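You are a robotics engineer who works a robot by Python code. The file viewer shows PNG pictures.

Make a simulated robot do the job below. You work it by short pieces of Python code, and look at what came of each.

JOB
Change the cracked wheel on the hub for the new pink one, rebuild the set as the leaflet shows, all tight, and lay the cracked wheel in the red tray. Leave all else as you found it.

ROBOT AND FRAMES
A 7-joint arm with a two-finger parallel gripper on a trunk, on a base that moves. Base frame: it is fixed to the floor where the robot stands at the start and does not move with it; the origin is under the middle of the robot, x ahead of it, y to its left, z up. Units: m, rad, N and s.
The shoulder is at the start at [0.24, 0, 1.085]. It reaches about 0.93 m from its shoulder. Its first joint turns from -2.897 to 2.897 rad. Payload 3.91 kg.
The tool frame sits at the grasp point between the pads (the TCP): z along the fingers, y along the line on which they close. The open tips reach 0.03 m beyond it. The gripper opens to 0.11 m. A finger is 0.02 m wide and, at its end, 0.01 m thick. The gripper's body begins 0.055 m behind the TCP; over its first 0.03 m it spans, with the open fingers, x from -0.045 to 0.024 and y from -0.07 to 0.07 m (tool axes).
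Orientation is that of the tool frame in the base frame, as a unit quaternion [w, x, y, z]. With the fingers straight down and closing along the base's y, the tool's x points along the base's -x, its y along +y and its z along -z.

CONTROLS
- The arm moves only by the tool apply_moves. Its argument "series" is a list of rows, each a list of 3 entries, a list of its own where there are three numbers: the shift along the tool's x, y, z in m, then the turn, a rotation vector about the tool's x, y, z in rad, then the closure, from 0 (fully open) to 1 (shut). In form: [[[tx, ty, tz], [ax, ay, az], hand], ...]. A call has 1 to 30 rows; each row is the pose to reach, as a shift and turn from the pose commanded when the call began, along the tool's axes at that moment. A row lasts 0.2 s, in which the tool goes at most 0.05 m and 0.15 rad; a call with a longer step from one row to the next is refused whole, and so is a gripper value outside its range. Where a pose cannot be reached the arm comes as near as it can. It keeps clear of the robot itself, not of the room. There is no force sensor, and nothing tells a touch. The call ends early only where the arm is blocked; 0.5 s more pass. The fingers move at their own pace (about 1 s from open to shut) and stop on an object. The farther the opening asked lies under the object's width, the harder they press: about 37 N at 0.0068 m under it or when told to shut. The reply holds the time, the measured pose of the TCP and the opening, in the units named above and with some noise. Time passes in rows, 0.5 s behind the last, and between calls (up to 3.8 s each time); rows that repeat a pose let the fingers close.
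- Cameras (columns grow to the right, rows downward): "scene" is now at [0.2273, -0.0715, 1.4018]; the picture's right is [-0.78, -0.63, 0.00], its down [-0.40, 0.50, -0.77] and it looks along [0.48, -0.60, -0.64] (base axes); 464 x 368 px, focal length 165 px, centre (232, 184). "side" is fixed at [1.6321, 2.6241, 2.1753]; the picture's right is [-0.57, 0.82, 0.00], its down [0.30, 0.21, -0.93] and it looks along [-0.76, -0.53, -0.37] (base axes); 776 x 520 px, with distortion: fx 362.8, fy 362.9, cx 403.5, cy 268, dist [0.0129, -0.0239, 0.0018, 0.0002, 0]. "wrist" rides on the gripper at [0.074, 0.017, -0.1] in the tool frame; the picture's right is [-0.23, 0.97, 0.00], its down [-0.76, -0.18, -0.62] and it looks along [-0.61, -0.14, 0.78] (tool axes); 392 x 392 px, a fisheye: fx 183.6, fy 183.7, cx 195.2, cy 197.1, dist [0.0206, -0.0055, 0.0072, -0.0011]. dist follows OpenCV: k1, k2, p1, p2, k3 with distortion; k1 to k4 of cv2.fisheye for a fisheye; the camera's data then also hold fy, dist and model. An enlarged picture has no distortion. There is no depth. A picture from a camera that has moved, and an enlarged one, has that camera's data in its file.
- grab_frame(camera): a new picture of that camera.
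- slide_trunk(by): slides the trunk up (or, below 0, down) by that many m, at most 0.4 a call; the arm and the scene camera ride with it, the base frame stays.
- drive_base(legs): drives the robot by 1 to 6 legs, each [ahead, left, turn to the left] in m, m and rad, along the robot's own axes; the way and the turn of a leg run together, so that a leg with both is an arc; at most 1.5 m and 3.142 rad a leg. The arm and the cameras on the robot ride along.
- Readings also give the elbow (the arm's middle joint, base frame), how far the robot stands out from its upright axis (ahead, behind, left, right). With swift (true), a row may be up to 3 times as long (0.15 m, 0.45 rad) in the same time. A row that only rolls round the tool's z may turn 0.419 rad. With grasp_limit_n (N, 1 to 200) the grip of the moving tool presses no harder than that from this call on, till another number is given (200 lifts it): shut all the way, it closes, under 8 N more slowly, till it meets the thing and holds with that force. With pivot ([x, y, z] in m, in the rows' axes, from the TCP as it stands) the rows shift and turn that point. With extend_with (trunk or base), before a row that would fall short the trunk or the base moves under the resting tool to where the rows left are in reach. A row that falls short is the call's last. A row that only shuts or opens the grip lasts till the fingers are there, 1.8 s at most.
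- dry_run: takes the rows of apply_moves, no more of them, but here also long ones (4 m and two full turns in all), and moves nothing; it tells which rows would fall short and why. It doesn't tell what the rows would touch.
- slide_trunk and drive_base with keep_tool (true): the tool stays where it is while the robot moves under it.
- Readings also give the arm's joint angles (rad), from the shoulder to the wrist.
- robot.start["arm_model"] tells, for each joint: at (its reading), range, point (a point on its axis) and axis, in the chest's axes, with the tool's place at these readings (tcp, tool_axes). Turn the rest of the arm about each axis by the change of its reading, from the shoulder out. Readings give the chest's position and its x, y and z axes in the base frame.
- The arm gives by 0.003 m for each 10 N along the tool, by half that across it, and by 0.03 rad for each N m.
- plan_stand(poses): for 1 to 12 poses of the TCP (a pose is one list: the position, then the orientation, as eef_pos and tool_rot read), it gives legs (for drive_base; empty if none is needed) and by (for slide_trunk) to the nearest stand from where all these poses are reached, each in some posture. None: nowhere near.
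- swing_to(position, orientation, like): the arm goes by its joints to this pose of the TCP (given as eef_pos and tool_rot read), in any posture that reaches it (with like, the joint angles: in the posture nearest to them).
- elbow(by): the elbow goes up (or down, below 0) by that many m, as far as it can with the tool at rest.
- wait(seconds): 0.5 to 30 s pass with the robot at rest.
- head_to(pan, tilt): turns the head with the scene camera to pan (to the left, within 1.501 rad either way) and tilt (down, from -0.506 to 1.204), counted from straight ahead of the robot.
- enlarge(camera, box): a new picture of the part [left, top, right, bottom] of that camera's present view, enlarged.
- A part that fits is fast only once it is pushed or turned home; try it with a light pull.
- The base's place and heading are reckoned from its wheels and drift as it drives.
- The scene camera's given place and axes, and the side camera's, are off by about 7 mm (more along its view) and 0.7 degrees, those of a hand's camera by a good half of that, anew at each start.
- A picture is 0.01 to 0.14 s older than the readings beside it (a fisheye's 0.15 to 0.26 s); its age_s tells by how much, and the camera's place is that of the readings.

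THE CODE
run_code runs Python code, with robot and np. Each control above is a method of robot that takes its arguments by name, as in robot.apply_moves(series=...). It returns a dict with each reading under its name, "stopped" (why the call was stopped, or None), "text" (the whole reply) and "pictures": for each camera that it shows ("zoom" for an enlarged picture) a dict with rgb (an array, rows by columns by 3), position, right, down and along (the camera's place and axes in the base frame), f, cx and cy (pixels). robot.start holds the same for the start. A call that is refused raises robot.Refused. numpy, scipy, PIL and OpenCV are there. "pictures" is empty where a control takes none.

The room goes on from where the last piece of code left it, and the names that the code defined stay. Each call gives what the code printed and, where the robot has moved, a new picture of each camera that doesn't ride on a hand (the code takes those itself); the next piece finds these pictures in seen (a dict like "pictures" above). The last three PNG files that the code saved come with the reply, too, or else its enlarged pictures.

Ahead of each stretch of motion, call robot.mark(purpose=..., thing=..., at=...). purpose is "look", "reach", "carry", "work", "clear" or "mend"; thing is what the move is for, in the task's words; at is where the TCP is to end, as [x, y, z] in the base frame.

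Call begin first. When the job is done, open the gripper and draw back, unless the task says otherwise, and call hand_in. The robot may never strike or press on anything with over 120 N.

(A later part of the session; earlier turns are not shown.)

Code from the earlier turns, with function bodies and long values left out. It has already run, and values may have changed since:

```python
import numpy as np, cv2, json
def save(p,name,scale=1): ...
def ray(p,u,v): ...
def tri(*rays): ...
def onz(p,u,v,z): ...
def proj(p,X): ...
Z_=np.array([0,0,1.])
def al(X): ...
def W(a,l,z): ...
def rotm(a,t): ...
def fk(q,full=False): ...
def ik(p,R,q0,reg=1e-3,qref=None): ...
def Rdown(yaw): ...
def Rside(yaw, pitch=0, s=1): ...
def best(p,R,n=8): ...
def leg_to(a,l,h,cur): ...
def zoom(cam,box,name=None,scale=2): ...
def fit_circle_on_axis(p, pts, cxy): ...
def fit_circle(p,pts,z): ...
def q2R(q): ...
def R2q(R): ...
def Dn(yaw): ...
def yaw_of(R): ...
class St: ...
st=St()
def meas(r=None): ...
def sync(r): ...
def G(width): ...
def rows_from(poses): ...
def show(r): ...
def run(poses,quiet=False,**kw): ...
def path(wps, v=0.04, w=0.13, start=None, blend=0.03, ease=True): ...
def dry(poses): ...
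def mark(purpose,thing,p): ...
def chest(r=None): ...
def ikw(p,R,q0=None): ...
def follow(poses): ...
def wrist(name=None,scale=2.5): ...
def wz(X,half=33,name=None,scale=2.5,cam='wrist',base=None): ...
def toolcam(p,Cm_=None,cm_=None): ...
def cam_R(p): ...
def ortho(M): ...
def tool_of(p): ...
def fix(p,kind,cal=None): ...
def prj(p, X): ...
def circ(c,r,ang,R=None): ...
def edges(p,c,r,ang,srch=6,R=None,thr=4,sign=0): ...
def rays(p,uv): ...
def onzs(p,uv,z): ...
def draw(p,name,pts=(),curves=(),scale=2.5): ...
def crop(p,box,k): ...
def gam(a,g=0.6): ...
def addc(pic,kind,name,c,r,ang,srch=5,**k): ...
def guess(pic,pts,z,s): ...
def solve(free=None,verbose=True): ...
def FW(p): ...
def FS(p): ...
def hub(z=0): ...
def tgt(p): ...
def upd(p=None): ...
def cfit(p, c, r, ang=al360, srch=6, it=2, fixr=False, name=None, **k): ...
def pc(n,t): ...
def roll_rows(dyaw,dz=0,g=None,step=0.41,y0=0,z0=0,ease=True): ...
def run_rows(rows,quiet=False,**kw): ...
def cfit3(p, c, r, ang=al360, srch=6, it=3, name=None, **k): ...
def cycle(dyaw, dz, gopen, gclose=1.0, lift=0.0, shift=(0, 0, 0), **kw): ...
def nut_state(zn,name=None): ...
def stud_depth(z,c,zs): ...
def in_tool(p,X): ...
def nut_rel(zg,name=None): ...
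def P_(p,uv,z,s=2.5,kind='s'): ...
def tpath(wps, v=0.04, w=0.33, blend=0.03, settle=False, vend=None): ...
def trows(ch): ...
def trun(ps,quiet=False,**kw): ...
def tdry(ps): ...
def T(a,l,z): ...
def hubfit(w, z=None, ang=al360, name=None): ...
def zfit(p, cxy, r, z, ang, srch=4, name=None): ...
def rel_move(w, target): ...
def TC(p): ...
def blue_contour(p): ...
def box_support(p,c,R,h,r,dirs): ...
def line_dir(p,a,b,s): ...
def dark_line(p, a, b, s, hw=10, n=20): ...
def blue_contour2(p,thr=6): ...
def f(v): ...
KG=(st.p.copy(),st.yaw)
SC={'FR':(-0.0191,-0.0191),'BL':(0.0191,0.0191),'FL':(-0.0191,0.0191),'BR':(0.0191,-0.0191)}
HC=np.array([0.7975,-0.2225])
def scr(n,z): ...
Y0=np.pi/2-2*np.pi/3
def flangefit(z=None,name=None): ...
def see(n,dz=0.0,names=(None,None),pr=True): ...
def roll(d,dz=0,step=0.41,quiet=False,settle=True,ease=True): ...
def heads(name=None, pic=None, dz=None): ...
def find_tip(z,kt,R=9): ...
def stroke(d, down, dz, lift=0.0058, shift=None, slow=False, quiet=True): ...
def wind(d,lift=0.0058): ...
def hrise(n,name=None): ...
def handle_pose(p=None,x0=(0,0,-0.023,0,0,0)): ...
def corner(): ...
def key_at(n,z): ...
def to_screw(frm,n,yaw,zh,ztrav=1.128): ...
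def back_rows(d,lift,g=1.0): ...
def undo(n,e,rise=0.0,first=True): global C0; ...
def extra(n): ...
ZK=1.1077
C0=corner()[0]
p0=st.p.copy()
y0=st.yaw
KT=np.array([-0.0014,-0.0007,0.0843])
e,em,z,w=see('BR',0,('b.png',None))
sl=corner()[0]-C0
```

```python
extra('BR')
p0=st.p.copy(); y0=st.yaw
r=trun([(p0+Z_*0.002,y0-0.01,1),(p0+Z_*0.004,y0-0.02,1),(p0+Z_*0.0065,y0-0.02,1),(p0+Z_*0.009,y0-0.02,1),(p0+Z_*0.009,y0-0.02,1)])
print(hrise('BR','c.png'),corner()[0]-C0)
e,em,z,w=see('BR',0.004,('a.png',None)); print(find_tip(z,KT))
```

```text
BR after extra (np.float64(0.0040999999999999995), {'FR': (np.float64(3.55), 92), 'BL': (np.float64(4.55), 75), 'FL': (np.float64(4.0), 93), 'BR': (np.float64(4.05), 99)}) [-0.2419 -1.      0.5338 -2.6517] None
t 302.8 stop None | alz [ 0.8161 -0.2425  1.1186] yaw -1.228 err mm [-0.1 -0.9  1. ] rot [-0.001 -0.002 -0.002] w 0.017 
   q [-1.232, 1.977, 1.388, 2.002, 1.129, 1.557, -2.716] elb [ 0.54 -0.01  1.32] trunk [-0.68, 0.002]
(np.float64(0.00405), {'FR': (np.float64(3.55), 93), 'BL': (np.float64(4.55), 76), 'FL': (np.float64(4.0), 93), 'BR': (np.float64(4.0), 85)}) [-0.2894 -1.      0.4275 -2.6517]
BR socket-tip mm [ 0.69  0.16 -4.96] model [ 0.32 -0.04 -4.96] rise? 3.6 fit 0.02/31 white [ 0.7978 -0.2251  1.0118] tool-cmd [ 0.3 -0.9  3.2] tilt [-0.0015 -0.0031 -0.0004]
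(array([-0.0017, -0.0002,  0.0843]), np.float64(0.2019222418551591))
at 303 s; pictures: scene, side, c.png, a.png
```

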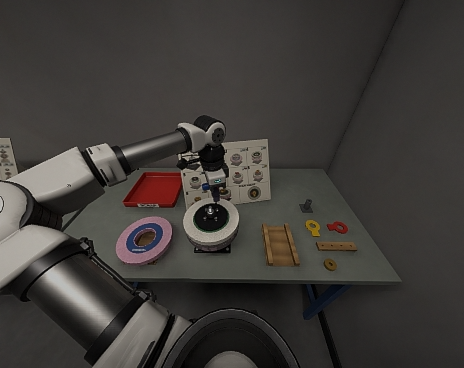

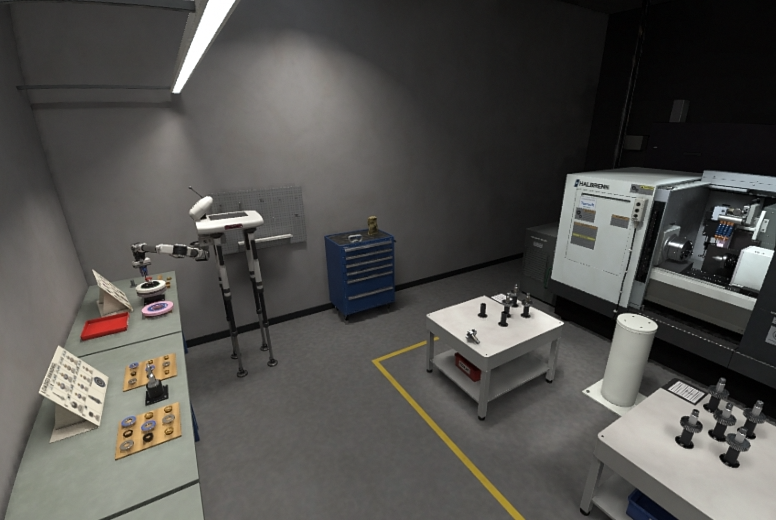

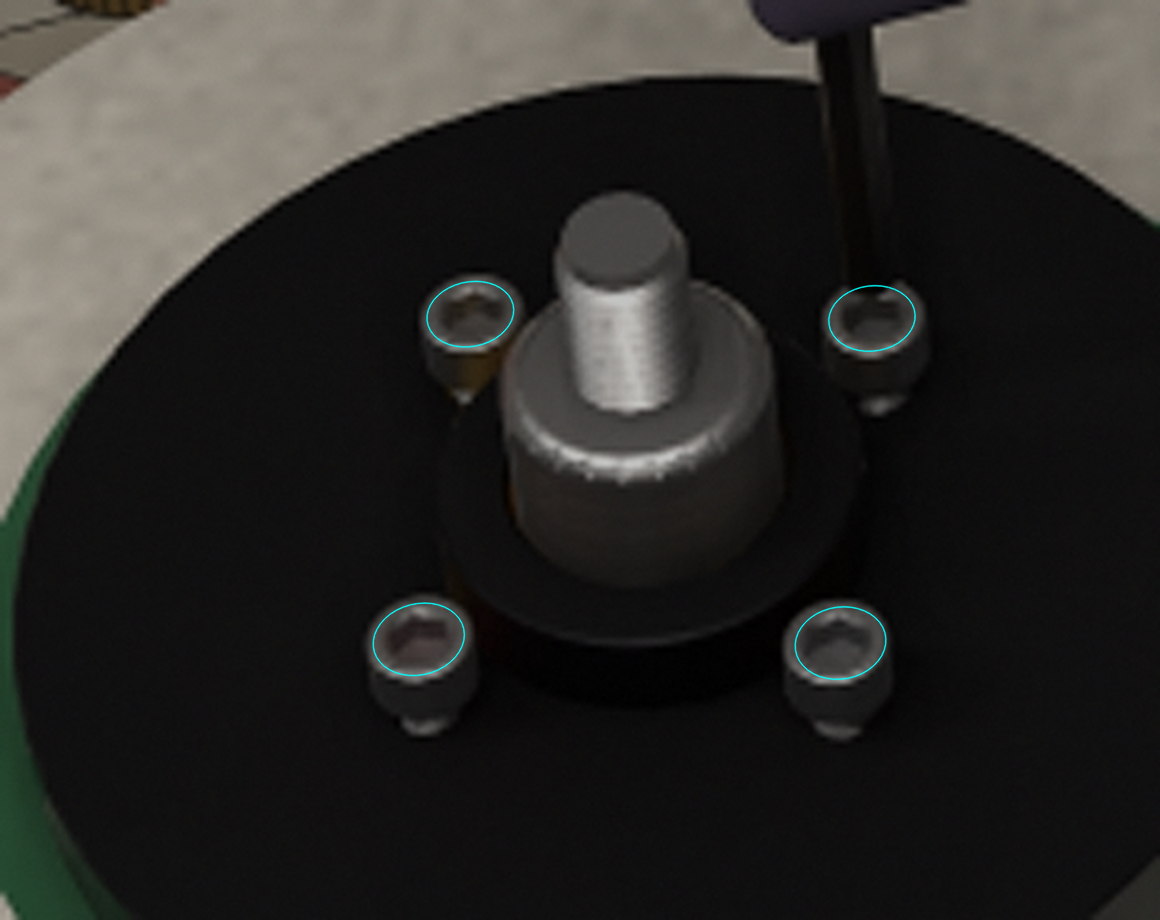

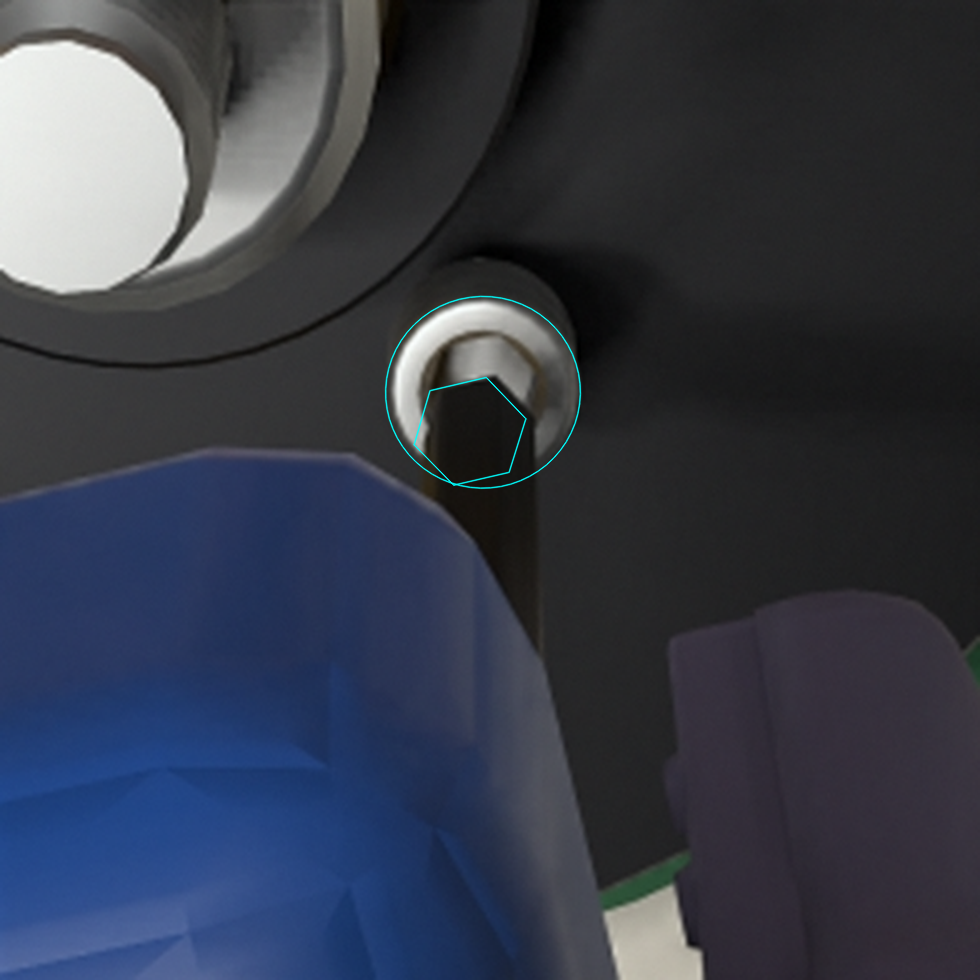

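```python
KT=np.array([-0.0016,-0.0003,0.0843])
hp=KG[0]*[1,1,0]+W(-0.0003,-0.0014,0)
mark('carry','hex key to its holder',hp+Z_*0.967)
def fast_then(dyaw,dz,ps_fn):
    # a quick roll while rising, running straight on into a path
    n=int(np.ceil(abs(dyaw)/0.4)); p0=st.p.copy(); y0=st.yaw; g0=st.g
    pre=[(p0+Z_*dz*min(1,1.5*(i+1)/n),y0+dyaw*(i+1)/n,g0) for i in range(n)]
    st.p,st.yaw=pre[-1][0],pre[-1][1]; ps=ps_fn(); st.p,st.yaw=p0,y0
    return pre+ps
ps=fast_then(3.1-st.yaw,0.02,lambda:tpath([(W(0.86,-0.40,1.135),2.55,1),(hp+W(-0.01,0.02,1.08),np.pi/2,1),(hp+Z_*1.032,np.pi/2,1,0.02)],blend=0.02,settle=True))
r=trun(ps)
def holder_err(name=None):
    w=wrist(); t,R=tool_of(w); z=wz(t-Z_*0.095,25); c=W(*al(t)[:2],0.9325)
    best=None
    for da in(-0.003,0,0.003):
        for dl in(-0.003,0,0.003):
            try: a=cfit(FW(z),c+W(da,dl,0),0.0066,srch=8,it=3,fixr=True)
            except Exception: continue
            s_=a[3]/(a[2]+5e-5)
            if best is None or s_>best[0]: best=(s_,a)
    a=cfit(FW(z),best[1][0],0.0066,srch=3,fixr=True,name=name); e=a[0]-(t+R@KT); print('mouth-tip mm',al(e)*1000,a[2:]); return e
e=holder_err('a.png')
```

```text
Traceback (most recent call last):
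  File "code70", line 12, in <module>
    r=trun(ps)
  File "code28", line 29, in trun
    ch=ps[i:i+m]; r=run_rows(trows(ch),quiet=True,**kw)
                    ~~~~~~~~^^^^^^^^^^^^^^^^^^^^^^^^^^^
  File "code22", line 9, in run_rows
    r=robot.apply_moves(series=rows,**kw); st.last=r
Refused: row 1 steps farther than a row can; nothing moved
at 303 s; pictures: scene, side
```

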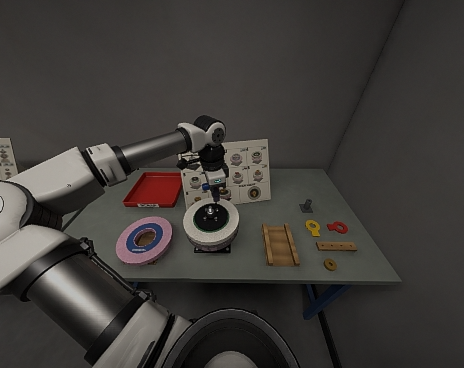

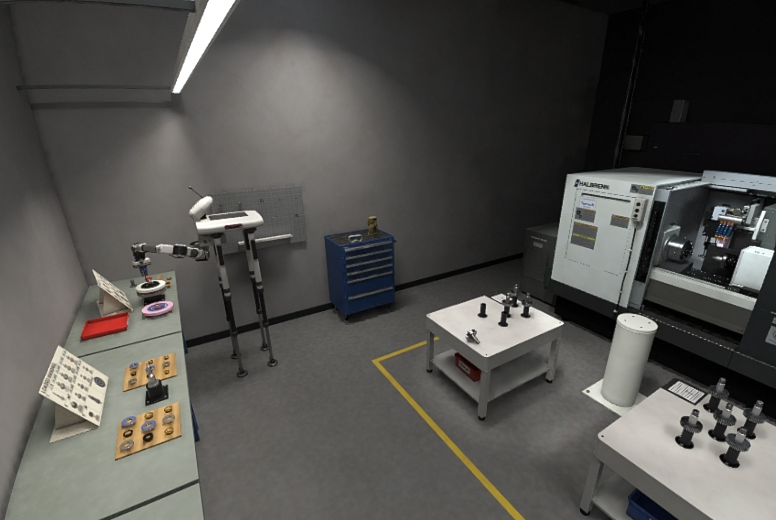

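```python
def holder_err(name=None):
    w=wrist(); t,R=tool_of(w); z=wz(t-Z_*0.095,25); c=W(*al(t)[:2],0.9325)
    best=None
    for da in(-0.003,0,0.003):
        for dl in(-0.003,0,0.003):
            try: a=cfit(FW(z),c+W(da,dl,0),0.0066,srch=8,it=3,fixr=True)
            except Exception: continue
            s_=a[3]/(a[2]+5e-5)
            if best is None or s_>best[0]: best=(s_,a)
    a=cfit(FW(z),best[1][0],0.0066,srch=3,fixr=True,name=name); e=a[0]-(t+R@KT); print('mouth-tip mm',al(e)*1000,a[2:]); return e
ps=fast_then(3.3-st.yaw,0.003,lambda:tpath([(W(0.825,-0.275,1.135),3.1,1,0.025),(W(0.87,-0.42,1.13),2.5,1),(hp+W(-0.01,0.02,1.08),np.pi/2,1),(hp+Z_*1.032,np.pi/2,1,0.02)],blend=0.02,settle=True))
r=trun(ps)
e=holder_err('a.png'); print(corner()[0]-C0)
```

```text
t 307.9 stop None | alz [ 0.959  -0.6538  1.0336] yaw 1.568 err mm [-0.6 -0.9  1.6] rot [-0.003 -0.001 -0.002] w 0.017 
   q [0.042, 1.682, 1.532, 1.035, 1.492, 1.656, 0.492] elb [ 0.76 -0.35  1.2 ] trunk [-0.68, 0.002]
mouth-tip mm [  2.2661   2.2842 -17.7941] (9.205648299703481e-05, 20)
[29.0562 32.     31.801  24.3952]
at 308 s; pictures: scene, side, a.png
```

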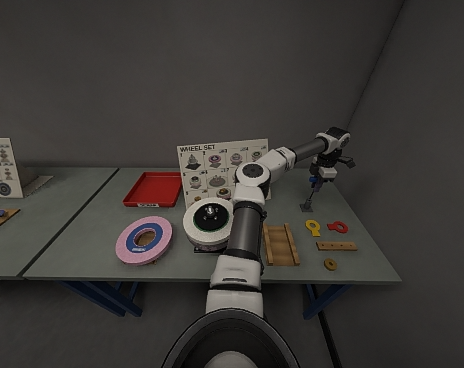

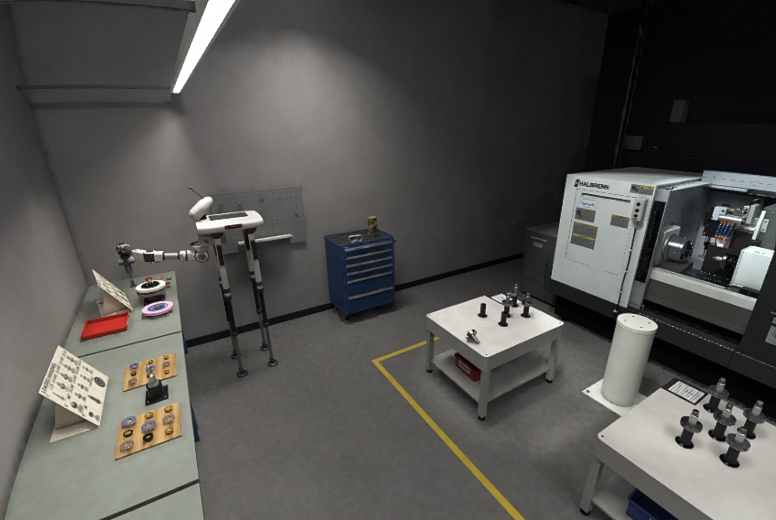

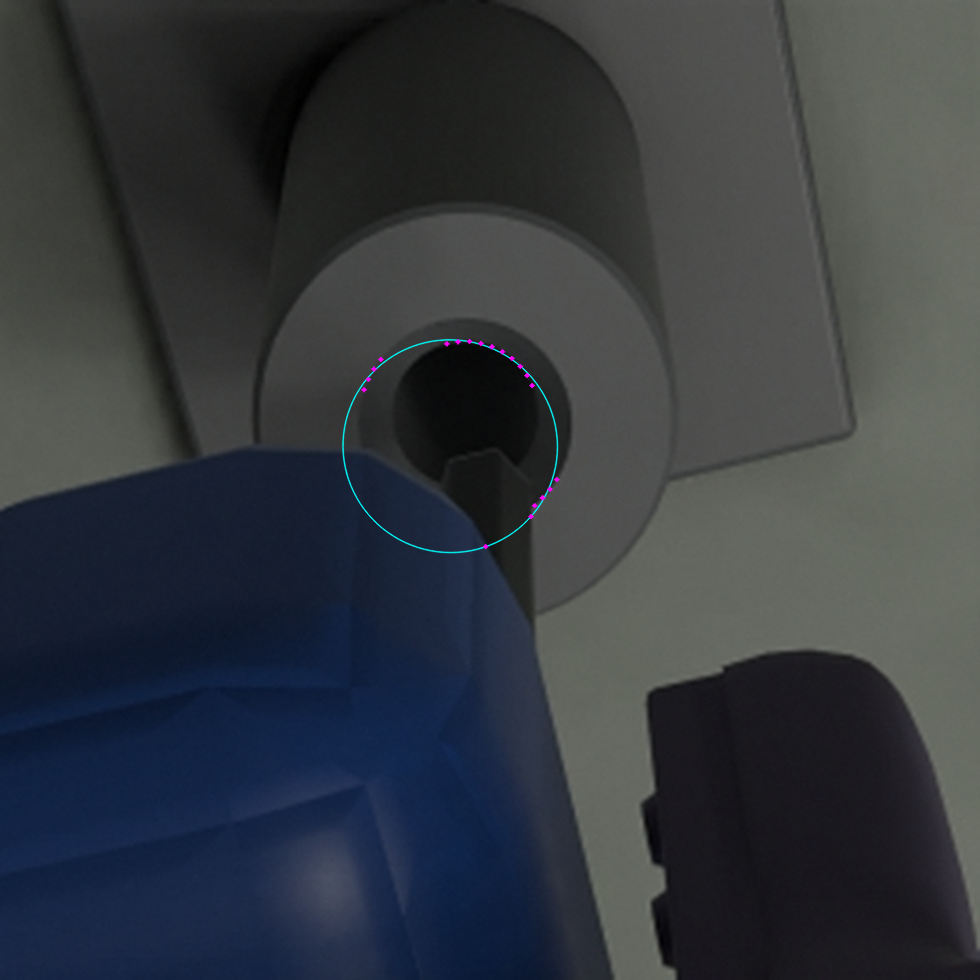

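```python
w=wrist(); t,R=tool_of(w); z=wz(t-Z_*0.095,25)
V=onzs(TC(z),np.array([(450,462),(497,449),(530,484)])/2.5,0.0901); print(V)
KT=np.array([V[:2,0].mean()-0.0025,V[:2,1].mean(),0.0901]); print(KT)
m=onzs(FW(z),np.array([465,424])/2.5,0.9325)[0]; a=cfit(FW(z),m,0.0128,np.arange(-200,20,5),srch=4,fixr=True,name='a.png'); print(al(m),al(a[0]),a[2:])
e=m-(t+R@KT); print(al(e)*1000)
zk9=wz(t-Z_*0.08,14,'b.png',cam='scene'); wz(t-Z_*0.05,11,'c.png',cam='side',scale=1.5)
```

```text
[[-0.0005 -0.0017  0.0901]
 [-0.0004  0.0011  0.0901]
 [-0.0028  0.0025  0.0901]]
[-0.003  -0.0003  0.0901]
[ 0.9596 -0.6509  0.9325] [ 0.9597 -0.6505  0.9325] (5.5414297917095665e-05, 39)
[  1.0254  -0.2966 -11.9891]
at 308 s; pictures: a.png, b.png, c.png
```

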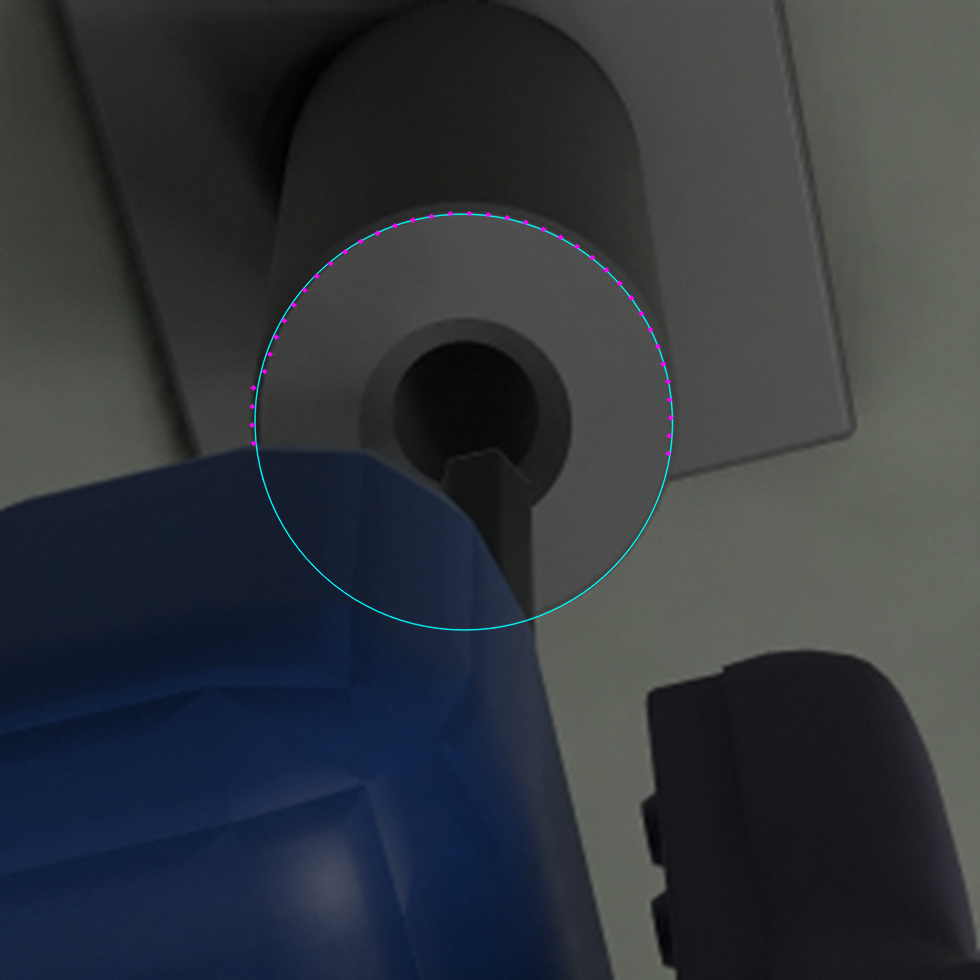

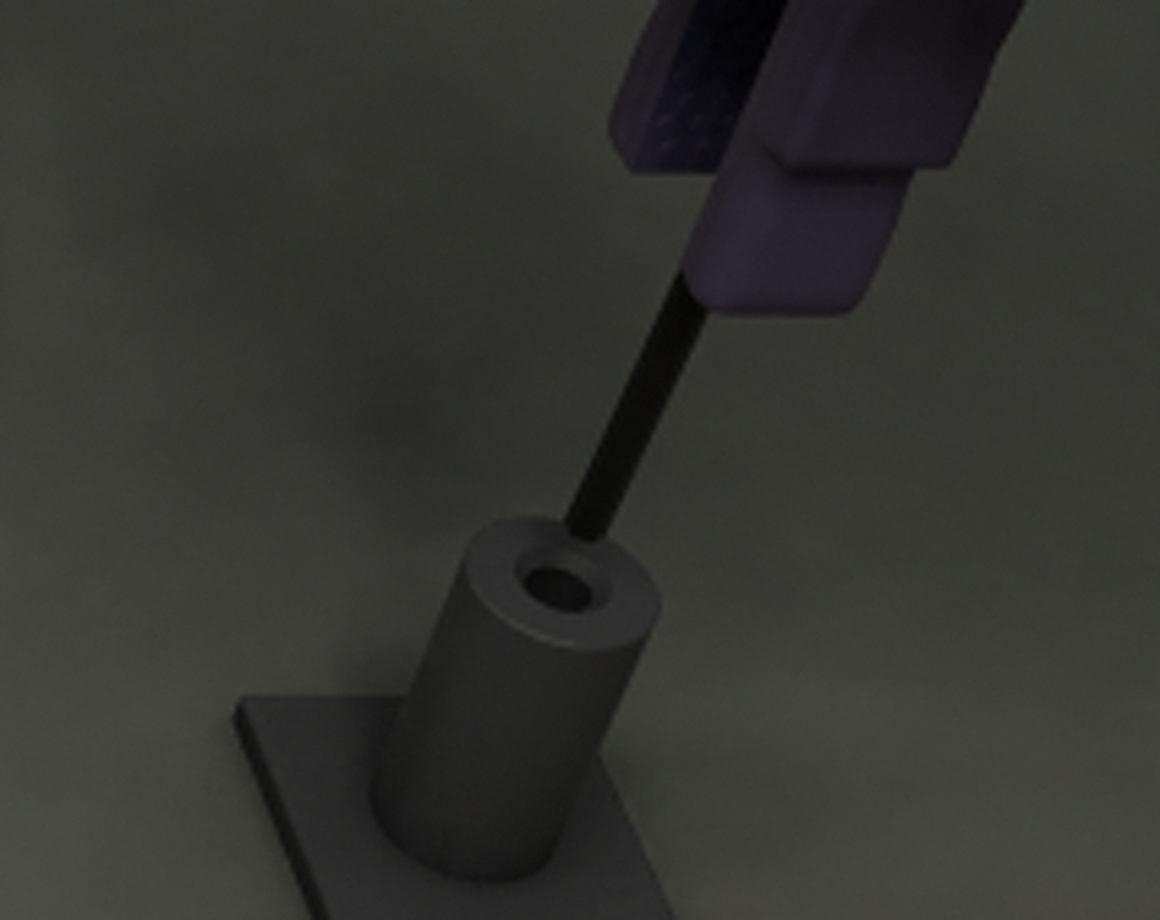

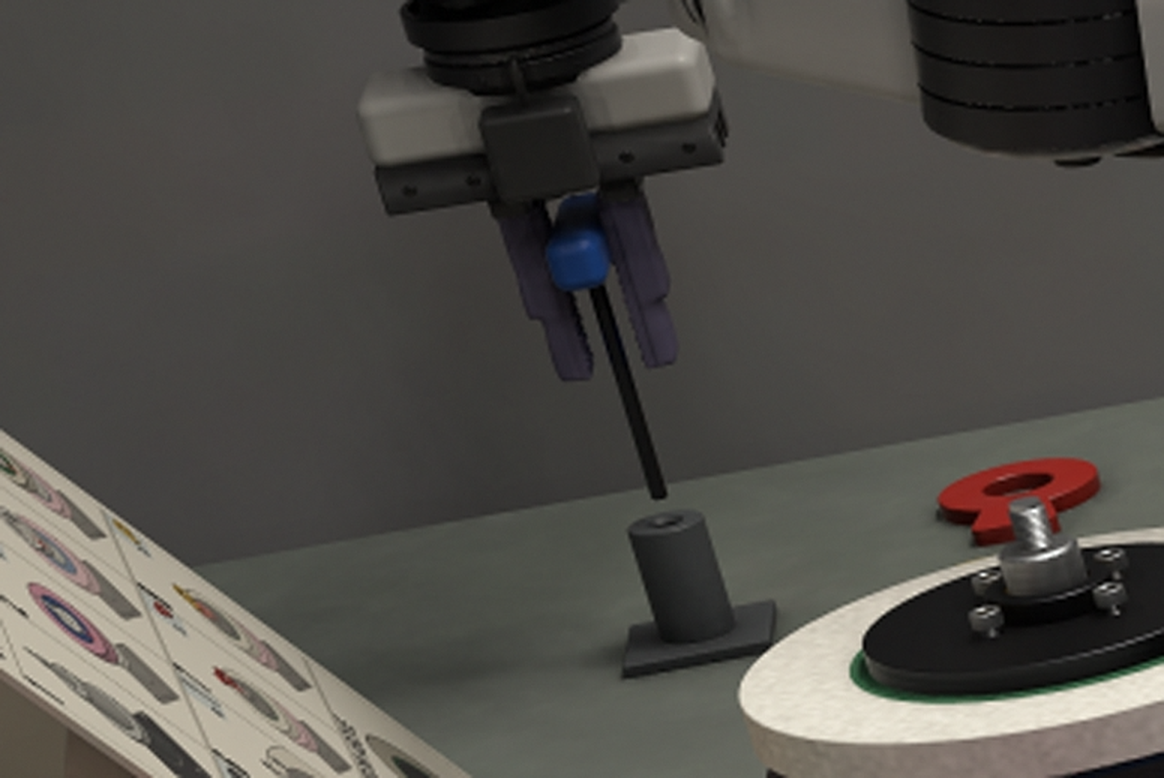

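```python
g=st.p+e*[1,1,0]; Y=np.pi/2
r=trun(tpath([(g-Z_*0.005,Y,1,0.006),(g-Z_*0.02,Y,1,0.01),(g+W(0,0.0006,-0.05),Y,1,0.018),(g+W(0,0.0008,-0.0585),Y,1,0.008)],blend=0))
mark('clear','hex key',st.p+Z_*0.08)
r=trun([(st.p,Y,G(0.036))]); KP=(st.p.copy(),Y)
wz(W(0.957,-0.655,0.97),14,'c.png',cam='side',scale=1.5)
def rad(n): v=np.array(SC[n]); return v/np.linalg.norm(v)
def pick_pose(n,z): return W(*(HC+[0,0.0]+np.array(SC[n])+0.004*rad(n)),z)
PY={'FR':np.pi/4,'BL':np.pi/4,'BR':3*np.pi/4,'FL':3*np.pi/4}
n='BR'; pa=pick_pose(n,1.075)
mark('reach','back right screw',pick_pose(n,1.053))
ps=tpath([(st.p+Z_*0.085,Y,G(0.036),0.03),(W(0.88,-0.42,1.105),2.0,G(0.028)),(pa+W(0.008,-0.02,0.028),PY[n],G(0.022)),(pa,PY[n],G(0.022),0.015)],blend=0.02,settle=True)
r=trun(ps)
def head_pos(n,dz=0.004,name=None):
    w=wrist(); hb=hubfit(w); c0=hb[0]+W(*SC[n],0.0158+dz); z=wz(c0,20)
    a=cfit(FW(z),c0,0.00328,srch=8,it=3,sign=1,fixr=True,name=name); c=a[0] if a[3]>25 and a[2]<0.00015 else c0
    print(n,'head',al(c),'vs model',np.round(al(c-c0)*1000,2),a[2:],'in tool',in_tool(w,c)); return c,w,hb[0]
c,w,hc=head_pos(n,name='a.png')
```

```text
t 309.7 stop None | alz [ 0.9604 -0.6532  0.9757] yaw 1.568 err mm [-0.2 -0.8  2.2] rot [-0.004 -0.002 -0.002] w 0.017 
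   q [0.035, 1.606, 1.58, 1.052, 1.534, 1.576, 0.487] elb [ 0.76 -0.35  1.18] trunk [-0.68, 0.002]
t 310.7 stop None | alz [ 0.9599 -0.652   0.975 ] yaw 1.568 err mm [-0.7  0.4  1.5] rot [-0.004 -0.002 -0.002] w 0.0362 
   q [0.031, 1.606, 1.58, 1.056, 1.534, 1.576, 0.487] elb [ 0.76 -0.35  1.17] trunk [-0.68, 0.002]
t 315.3 stop None | alz [ 0.8179 -0.2457  1.0787] yaw 2.356 err mm [-1.5 -1.3  3.7] rot [-0.005 -0.005 -0.   ] w 0.0221 
   q [-1.182, 1.738, 1.347, 2.039, 1.319, 1.684, -0.101] elb [0.56 0.01 1.23] trunk [-0.68, 0.002]
BR head [ 0.8171 -0.2413  1.0299] vs model [ 0.44 -0.32  0.  ] (1.1540317616241021e-05, 60) in tool [-0.0053 -0.001   0.0489]
at 315 s; pictures: scene, side, c.png, a.png
```

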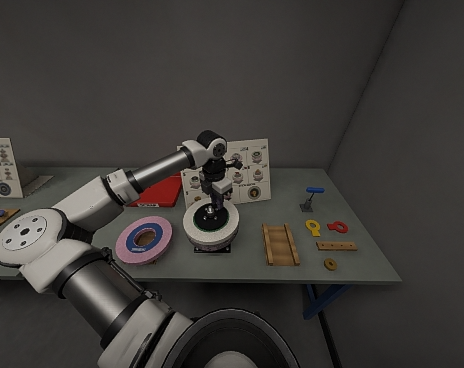

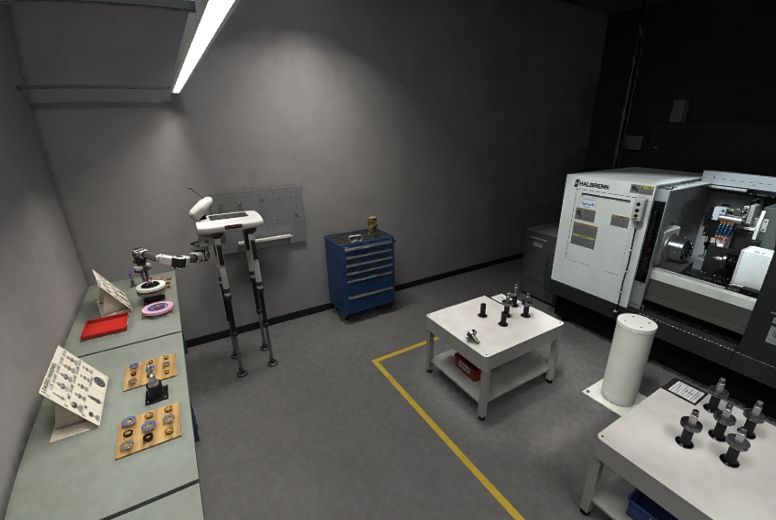

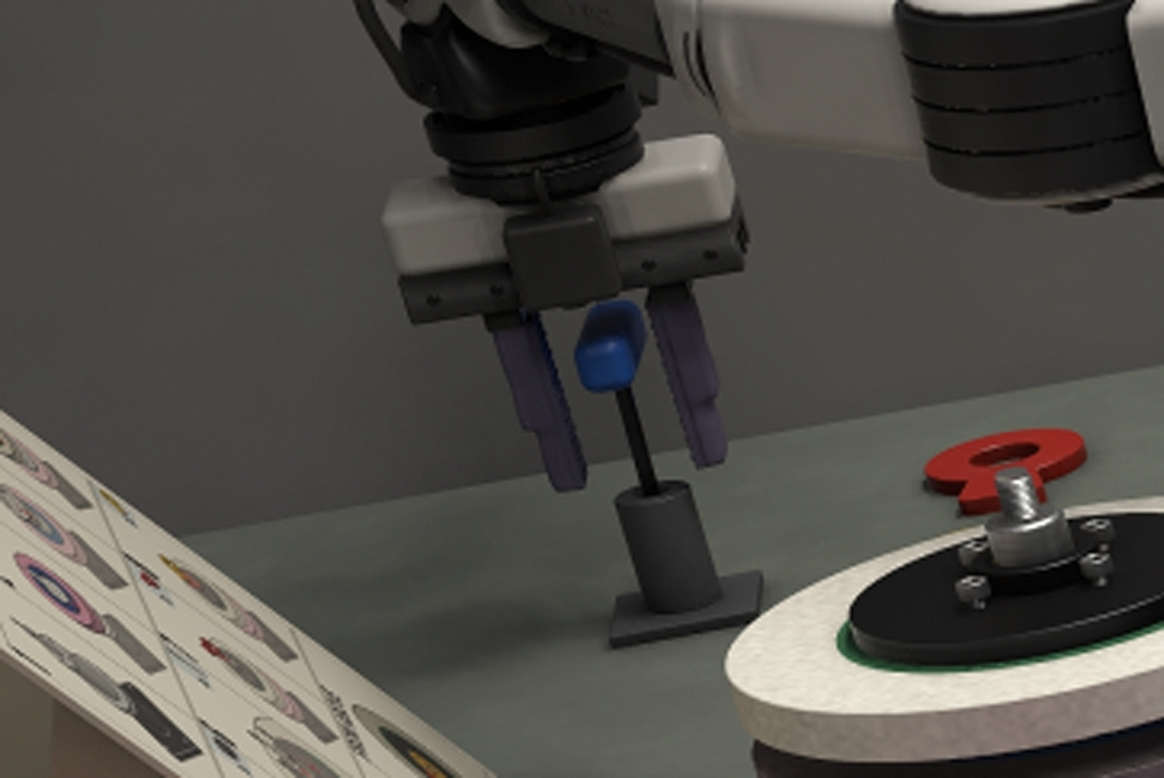

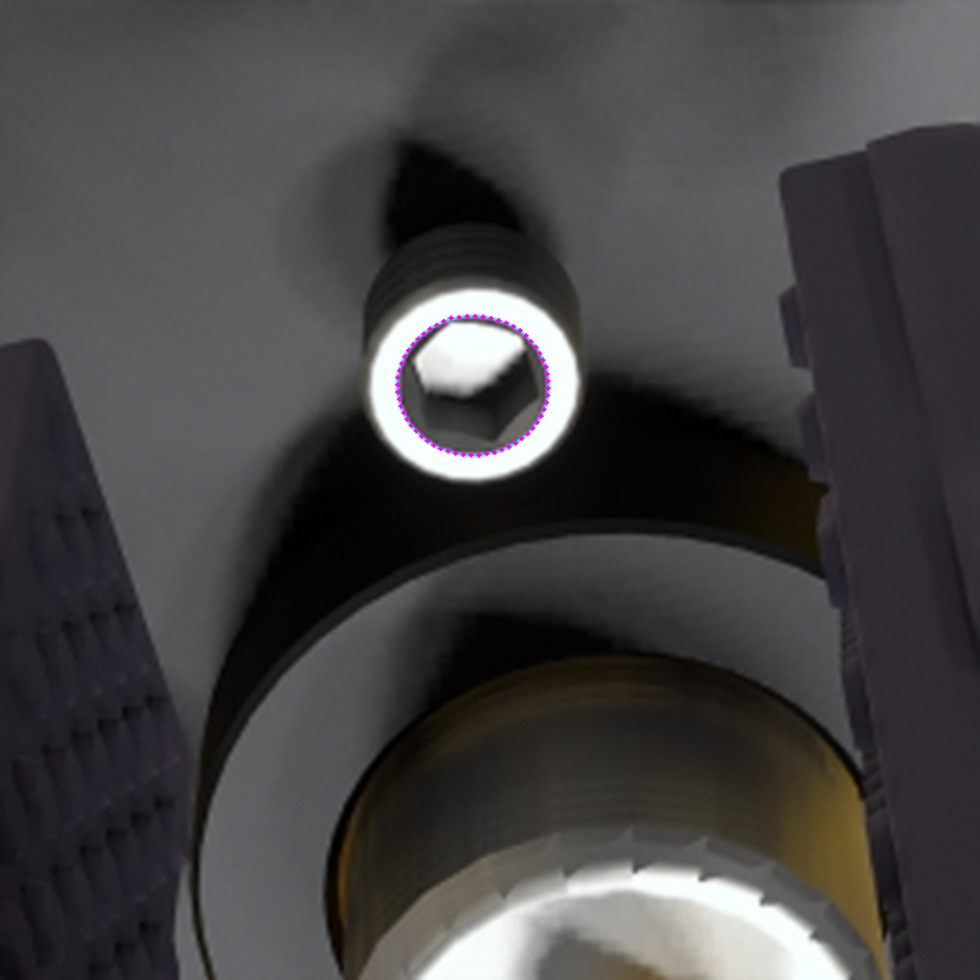

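```python
def pick_screw(n,c,w,inward=False):
    t,R=tool_of(w); want=np.array([0.004 if inward else -0.004,0,0.0255]); g=st.p+(c-(t+R@want)); y=st.yaw
    r=trun(tpath([(g+Z_*0.008,y,G(0.02),0.012),(g,y,G(0.02),0.008)],blend=0)+[(g,y,1.0)],grasp_limit_n=15)
    return g
g=pick_screw(n,c,w)
wz(hub(1.028)+W(*SC[n],0),20,'a.png')
mark('carry','back right screw',W(0.754,-0.65,0.93))
r=trun(tpath([(g+Z_*0.008,st.yaw,1,0.005),(g+Z_*0.03,st.yaw,1,0.012)],blend=0,settle=True))
w=upd(); t,R=tool_of(w); zsc=wz(t+R@np.array([-0.004,0,0.035]),22,'b.png'); zsd=wz(t-Z_*0.035,12,'c.png',cam='scene')
```

```text
t 317.5 stop None | alz [ 0.8195 -0.2433  1.0549] yaw 2.354 err mm [ 0.2 -0.4  3.4] rot [-0.007 -0.003 -0.002] w 0.0088 
   q [-1.187, 1.709, 1.395, 2.058, 1.365, 1.653, -0.101] elb [0.57 0.01 1.22] trunk [-0.68, 0.002]
t 319.0 stop None | alz [ 0.8193 -0.2426  1.0835] yaw 2.354 err mm [0.  0.4 2. ] rot [-0.005 -0.007 -0.002] w 0.0088 
   q [-1.187, 1.744, 1.34, 2.035, 1.311, 1.688, -0.093] elb [0.56 0.01 1.23] trunk [-0.68, 0.002]
tool [ 0.8189 -0.2437  1.082 ] off [-0.4 -0.8  0.4] tilt [-0.0057 -0.0045 -0.0018]
at 319 s; pictures: scene, side, a.png, b.png, c.png
```

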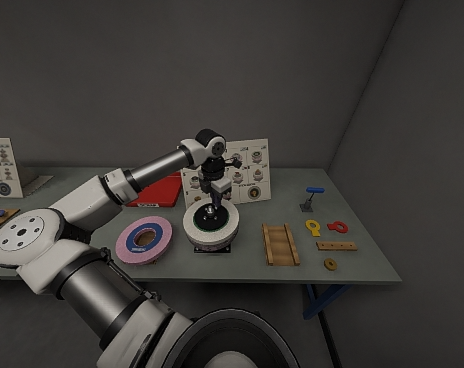

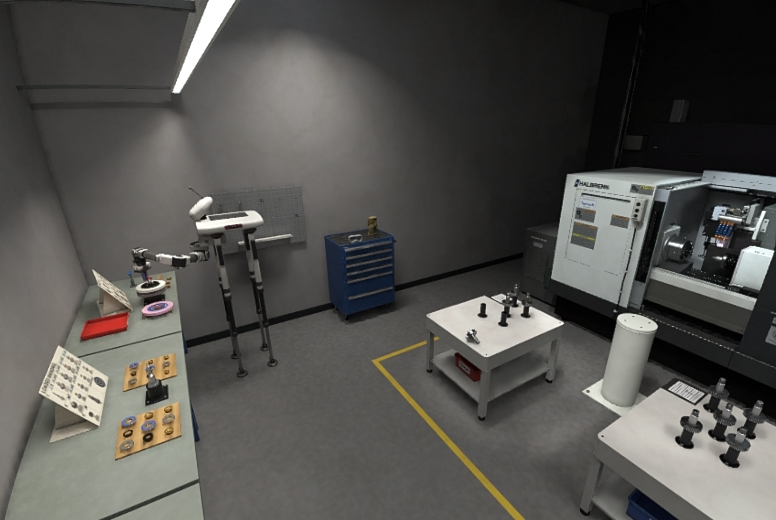

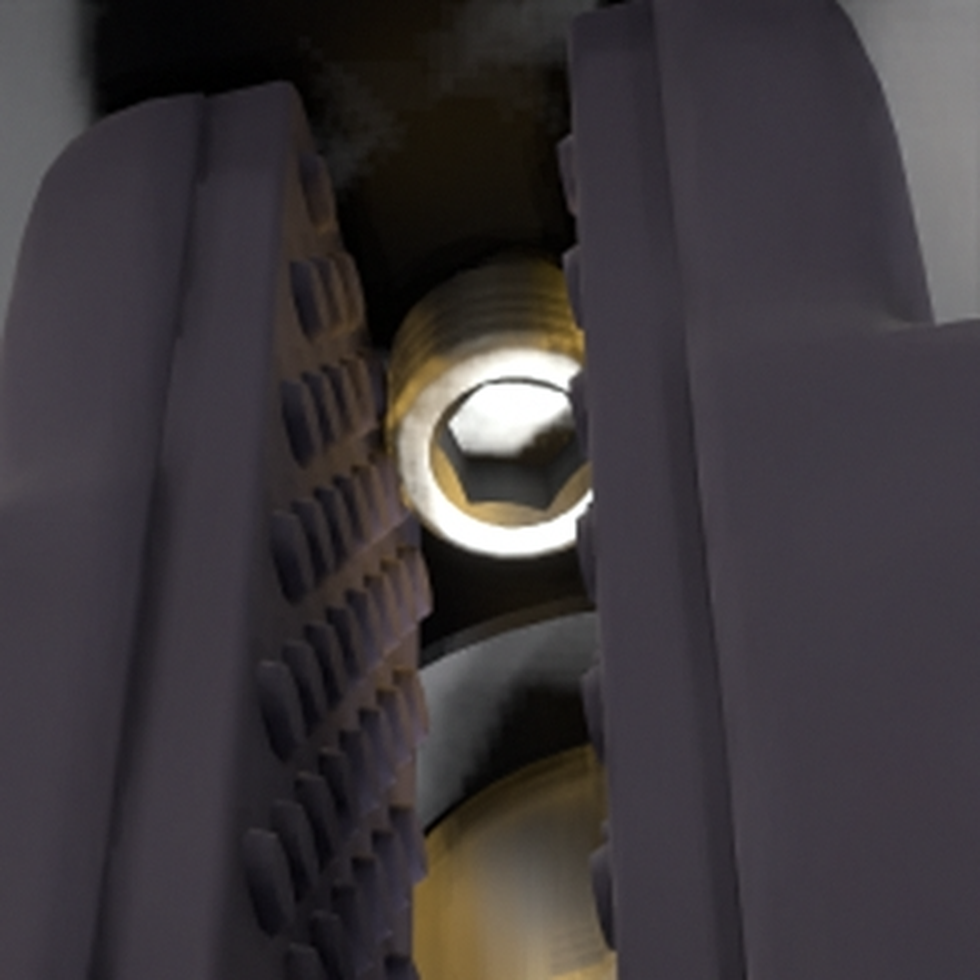

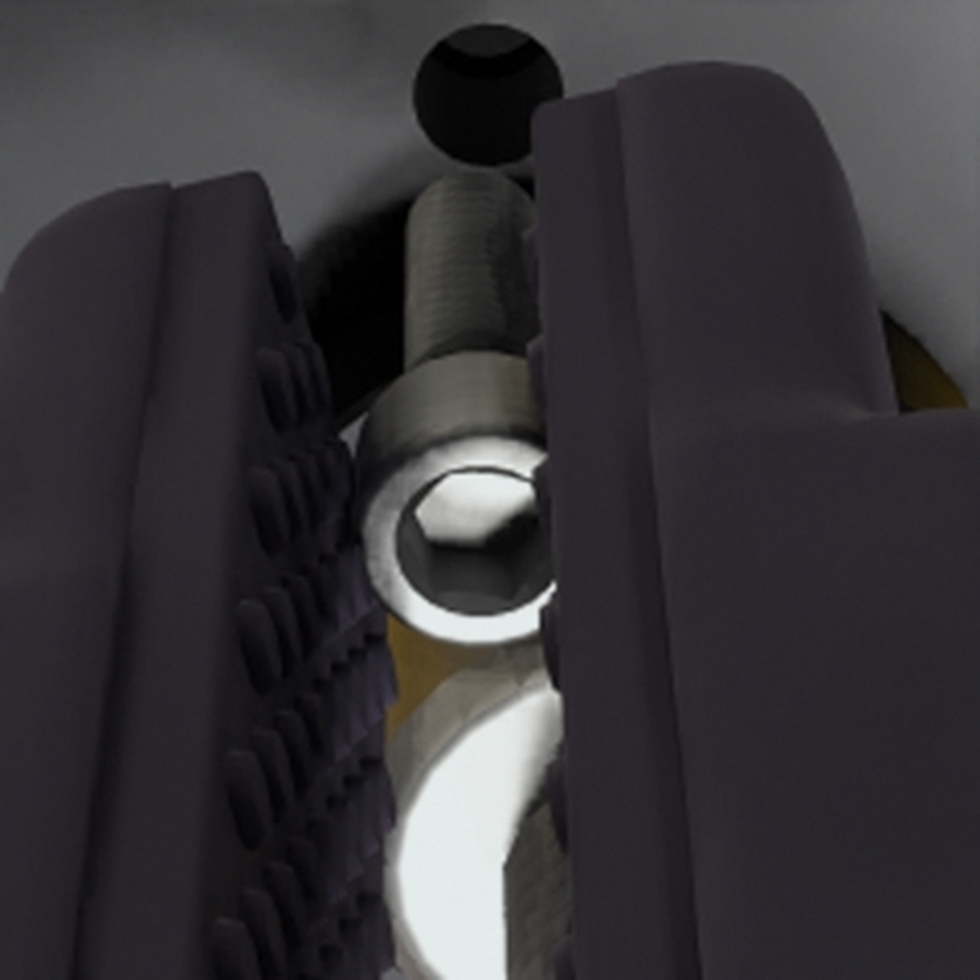

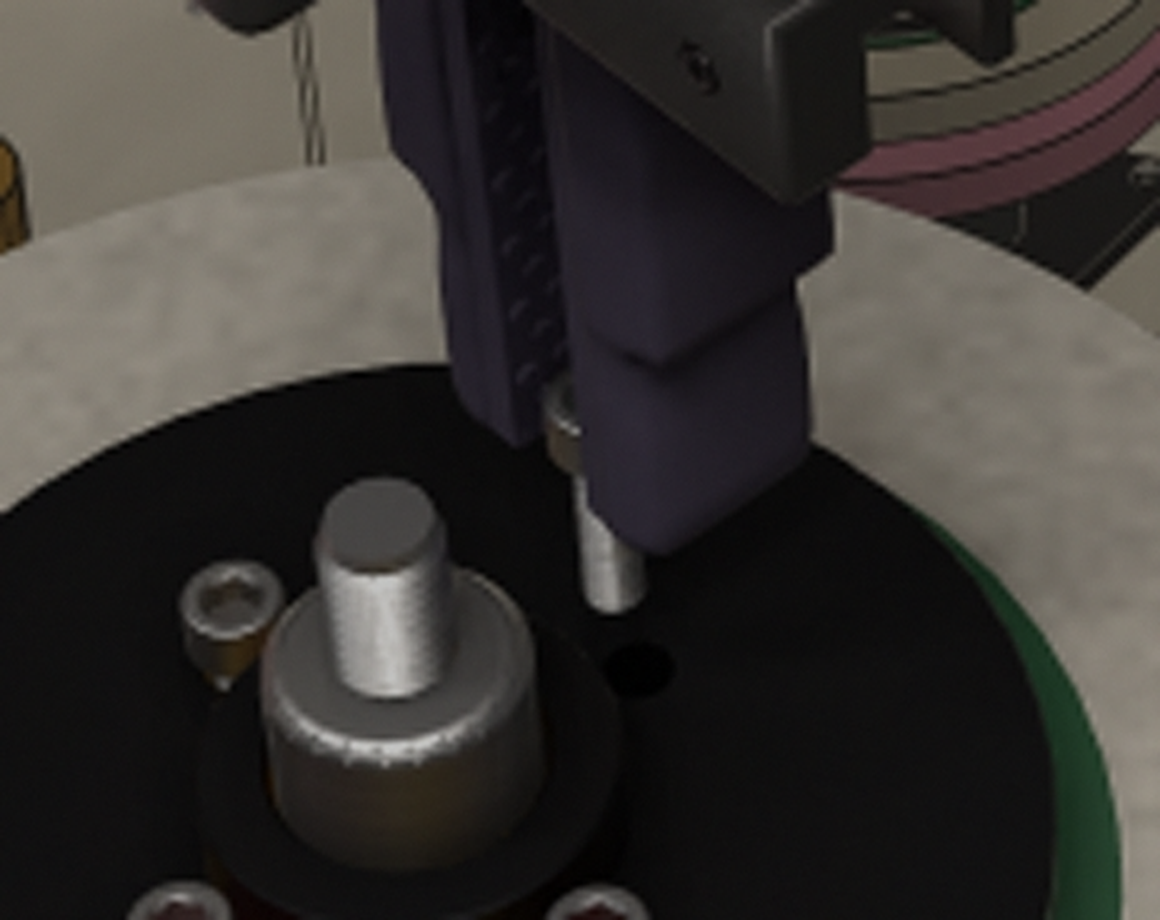

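```python
import inspect
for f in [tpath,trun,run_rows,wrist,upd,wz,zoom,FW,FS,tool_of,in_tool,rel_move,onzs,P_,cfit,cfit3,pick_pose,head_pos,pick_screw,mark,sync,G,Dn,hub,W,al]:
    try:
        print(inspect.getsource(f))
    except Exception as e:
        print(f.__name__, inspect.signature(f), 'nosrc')
```

```text
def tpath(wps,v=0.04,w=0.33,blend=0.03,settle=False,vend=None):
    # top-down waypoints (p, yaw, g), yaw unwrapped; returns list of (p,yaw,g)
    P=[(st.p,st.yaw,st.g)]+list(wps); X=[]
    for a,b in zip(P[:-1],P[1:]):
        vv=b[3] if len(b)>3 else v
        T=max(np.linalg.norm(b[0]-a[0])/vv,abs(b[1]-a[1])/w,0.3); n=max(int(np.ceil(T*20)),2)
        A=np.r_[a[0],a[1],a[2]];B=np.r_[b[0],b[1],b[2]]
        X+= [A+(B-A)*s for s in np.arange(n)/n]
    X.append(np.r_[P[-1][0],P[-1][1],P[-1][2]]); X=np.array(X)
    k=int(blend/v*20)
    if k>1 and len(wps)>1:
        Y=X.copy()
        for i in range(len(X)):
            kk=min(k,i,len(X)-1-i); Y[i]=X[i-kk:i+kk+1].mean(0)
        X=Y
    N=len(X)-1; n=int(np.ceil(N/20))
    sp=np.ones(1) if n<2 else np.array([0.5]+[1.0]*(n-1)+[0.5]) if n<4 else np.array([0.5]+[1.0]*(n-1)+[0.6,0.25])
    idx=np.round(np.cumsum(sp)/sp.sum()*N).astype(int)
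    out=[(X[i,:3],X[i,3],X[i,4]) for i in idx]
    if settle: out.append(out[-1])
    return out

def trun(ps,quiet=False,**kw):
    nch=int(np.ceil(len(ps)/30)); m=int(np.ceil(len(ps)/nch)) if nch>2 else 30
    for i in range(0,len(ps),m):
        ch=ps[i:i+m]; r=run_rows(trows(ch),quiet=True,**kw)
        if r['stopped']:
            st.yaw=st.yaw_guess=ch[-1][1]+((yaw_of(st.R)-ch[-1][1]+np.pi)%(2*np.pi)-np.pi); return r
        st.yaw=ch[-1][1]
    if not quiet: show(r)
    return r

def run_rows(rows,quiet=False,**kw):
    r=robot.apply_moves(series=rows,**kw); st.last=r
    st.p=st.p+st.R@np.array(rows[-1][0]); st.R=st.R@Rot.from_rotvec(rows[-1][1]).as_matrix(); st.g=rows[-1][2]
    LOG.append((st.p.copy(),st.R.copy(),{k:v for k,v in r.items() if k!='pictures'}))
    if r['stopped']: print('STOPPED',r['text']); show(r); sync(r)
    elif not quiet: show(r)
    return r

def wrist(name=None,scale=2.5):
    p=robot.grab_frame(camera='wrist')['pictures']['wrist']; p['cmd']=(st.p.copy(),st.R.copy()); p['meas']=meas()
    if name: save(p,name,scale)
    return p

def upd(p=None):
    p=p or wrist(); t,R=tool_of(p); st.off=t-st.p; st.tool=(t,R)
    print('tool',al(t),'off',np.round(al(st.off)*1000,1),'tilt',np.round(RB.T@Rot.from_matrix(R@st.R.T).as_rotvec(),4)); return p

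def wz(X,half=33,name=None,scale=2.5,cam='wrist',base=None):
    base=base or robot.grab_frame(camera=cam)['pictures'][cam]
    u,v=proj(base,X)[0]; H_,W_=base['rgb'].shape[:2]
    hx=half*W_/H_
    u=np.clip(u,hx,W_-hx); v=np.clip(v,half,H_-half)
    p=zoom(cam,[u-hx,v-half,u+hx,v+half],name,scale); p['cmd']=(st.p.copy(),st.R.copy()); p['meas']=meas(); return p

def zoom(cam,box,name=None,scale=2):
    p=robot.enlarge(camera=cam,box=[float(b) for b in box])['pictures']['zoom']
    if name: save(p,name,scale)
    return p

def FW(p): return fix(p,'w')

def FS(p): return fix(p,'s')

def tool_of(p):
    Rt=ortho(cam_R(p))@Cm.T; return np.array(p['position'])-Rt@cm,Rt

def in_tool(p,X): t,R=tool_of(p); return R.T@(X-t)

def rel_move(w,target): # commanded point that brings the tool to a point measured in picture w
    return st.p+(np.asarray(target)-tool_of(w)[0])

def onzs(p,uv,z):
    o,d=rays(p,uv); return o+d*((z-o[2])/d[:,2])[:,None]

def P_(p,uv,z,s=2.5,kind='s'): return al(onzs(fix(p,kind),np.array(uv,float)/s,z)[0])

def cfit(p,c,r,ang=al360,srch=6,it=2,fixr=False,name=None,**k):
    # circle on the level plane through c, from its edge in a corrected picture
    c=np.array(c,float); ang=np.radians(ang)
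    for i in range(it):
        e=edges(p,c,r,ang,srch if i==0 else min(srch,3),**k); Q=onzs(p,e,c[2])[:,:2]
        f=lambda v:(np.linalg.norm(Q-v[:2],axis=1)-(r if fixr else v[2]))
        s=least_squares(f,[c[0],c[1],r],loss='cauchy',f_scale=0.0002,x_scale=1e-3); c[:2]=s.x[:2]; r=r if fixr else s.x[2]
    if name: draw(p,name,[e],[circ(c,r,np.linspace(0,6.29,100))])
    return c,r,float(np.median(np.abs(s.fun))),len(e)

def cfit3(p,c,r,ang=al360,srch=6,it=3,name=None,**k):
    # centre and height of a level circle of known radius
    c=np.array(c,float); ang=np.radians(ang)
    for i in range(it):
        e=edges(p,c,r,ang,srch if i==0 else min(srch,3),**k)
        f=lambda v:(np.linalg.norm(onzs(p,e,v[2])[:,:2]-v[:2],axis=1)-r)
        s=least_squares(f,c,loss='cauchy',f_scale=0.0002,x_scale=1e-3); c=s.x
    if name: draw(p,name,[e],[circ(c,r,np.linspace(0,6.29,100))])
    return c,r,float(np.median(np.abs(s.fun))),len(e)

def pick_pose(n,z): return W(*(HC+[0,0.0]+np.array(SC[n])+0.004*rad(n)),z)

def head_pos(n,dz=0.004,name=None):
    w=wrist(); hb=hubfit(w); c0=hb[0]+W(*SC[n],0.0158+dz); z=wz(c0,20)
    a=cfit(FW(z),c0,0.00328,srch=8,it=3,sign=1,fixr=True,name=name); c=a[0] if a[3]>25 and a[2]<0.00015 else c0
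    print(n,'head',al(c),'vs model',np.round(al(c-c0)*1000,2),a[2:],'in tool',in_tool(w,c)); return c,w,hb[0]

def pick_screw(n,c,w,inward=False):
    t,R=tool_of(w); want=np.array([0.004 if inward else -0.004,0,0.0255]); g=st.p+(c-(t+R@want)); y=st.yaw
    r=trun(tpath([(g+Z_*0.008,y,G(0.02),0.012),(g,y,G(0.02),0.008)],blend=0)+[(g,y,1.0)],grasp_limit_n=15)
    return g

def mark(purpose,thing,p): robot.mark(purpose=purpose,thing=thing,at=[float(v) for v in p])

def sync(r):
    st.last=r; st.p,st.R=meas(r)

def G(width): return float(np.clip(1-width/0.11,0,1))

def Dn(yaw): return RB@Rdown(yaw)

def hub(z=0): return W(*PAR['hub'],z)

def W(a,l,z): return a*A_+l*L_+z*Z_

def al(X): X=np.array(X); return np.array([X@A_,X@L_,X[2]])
at 319 s; pictures: none, as the robot has not moved
```

```python
s=robot.grab_frame(camera='scene')['pictures']['scene']
save(s,'s0',2)
z=wz(W(0.754,-0.70,0.893),22,'s1',2,cam='scene',base=s)
w=wrist('w0')
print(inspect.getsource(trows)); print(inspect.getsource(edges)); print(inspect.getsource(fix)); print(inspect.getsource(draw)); print(PY, st.last['joints'] if 'joints' in st.last else st.last.keys())
```

```text
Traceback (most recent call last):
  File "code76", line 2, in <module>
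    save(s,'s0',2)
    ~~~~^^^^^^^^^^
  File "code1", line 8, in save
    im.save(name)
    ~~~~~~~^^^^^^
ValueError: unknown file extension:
at 319 s; pictures: none, as the robot has not moved
```

```python
s=robot.grab_frame(camera='scene')['pictures']['scene']
save(s,'s0.png',2)
z=wz(W(0.754,-0.70,0.893),22,'s1.png',2,cam='scene',base=s)
w=wrist('w0.png')
print(PY, st.last.keys())
```

```text
{'FR': 0.7853981633974483, 'BL': 0.7853981633974483, 'BR': 2.356194490192345, 'FL': 2.356194490192345} dict_keys(['stopped', 'text', 'time', 'eef_pos', 'tool_rot', 'gripper_width', 'joint angles', 'elbow', "joints allow a turn about the tool's z of", 'trunk travel left (down, up)', 'robot x, y, heading', 'stands out', 'chest position', 'chest axes', 'head pan, tilt', 'pictures'])
at 319 s; pictures: s0.png, s1.png, w0.png
```

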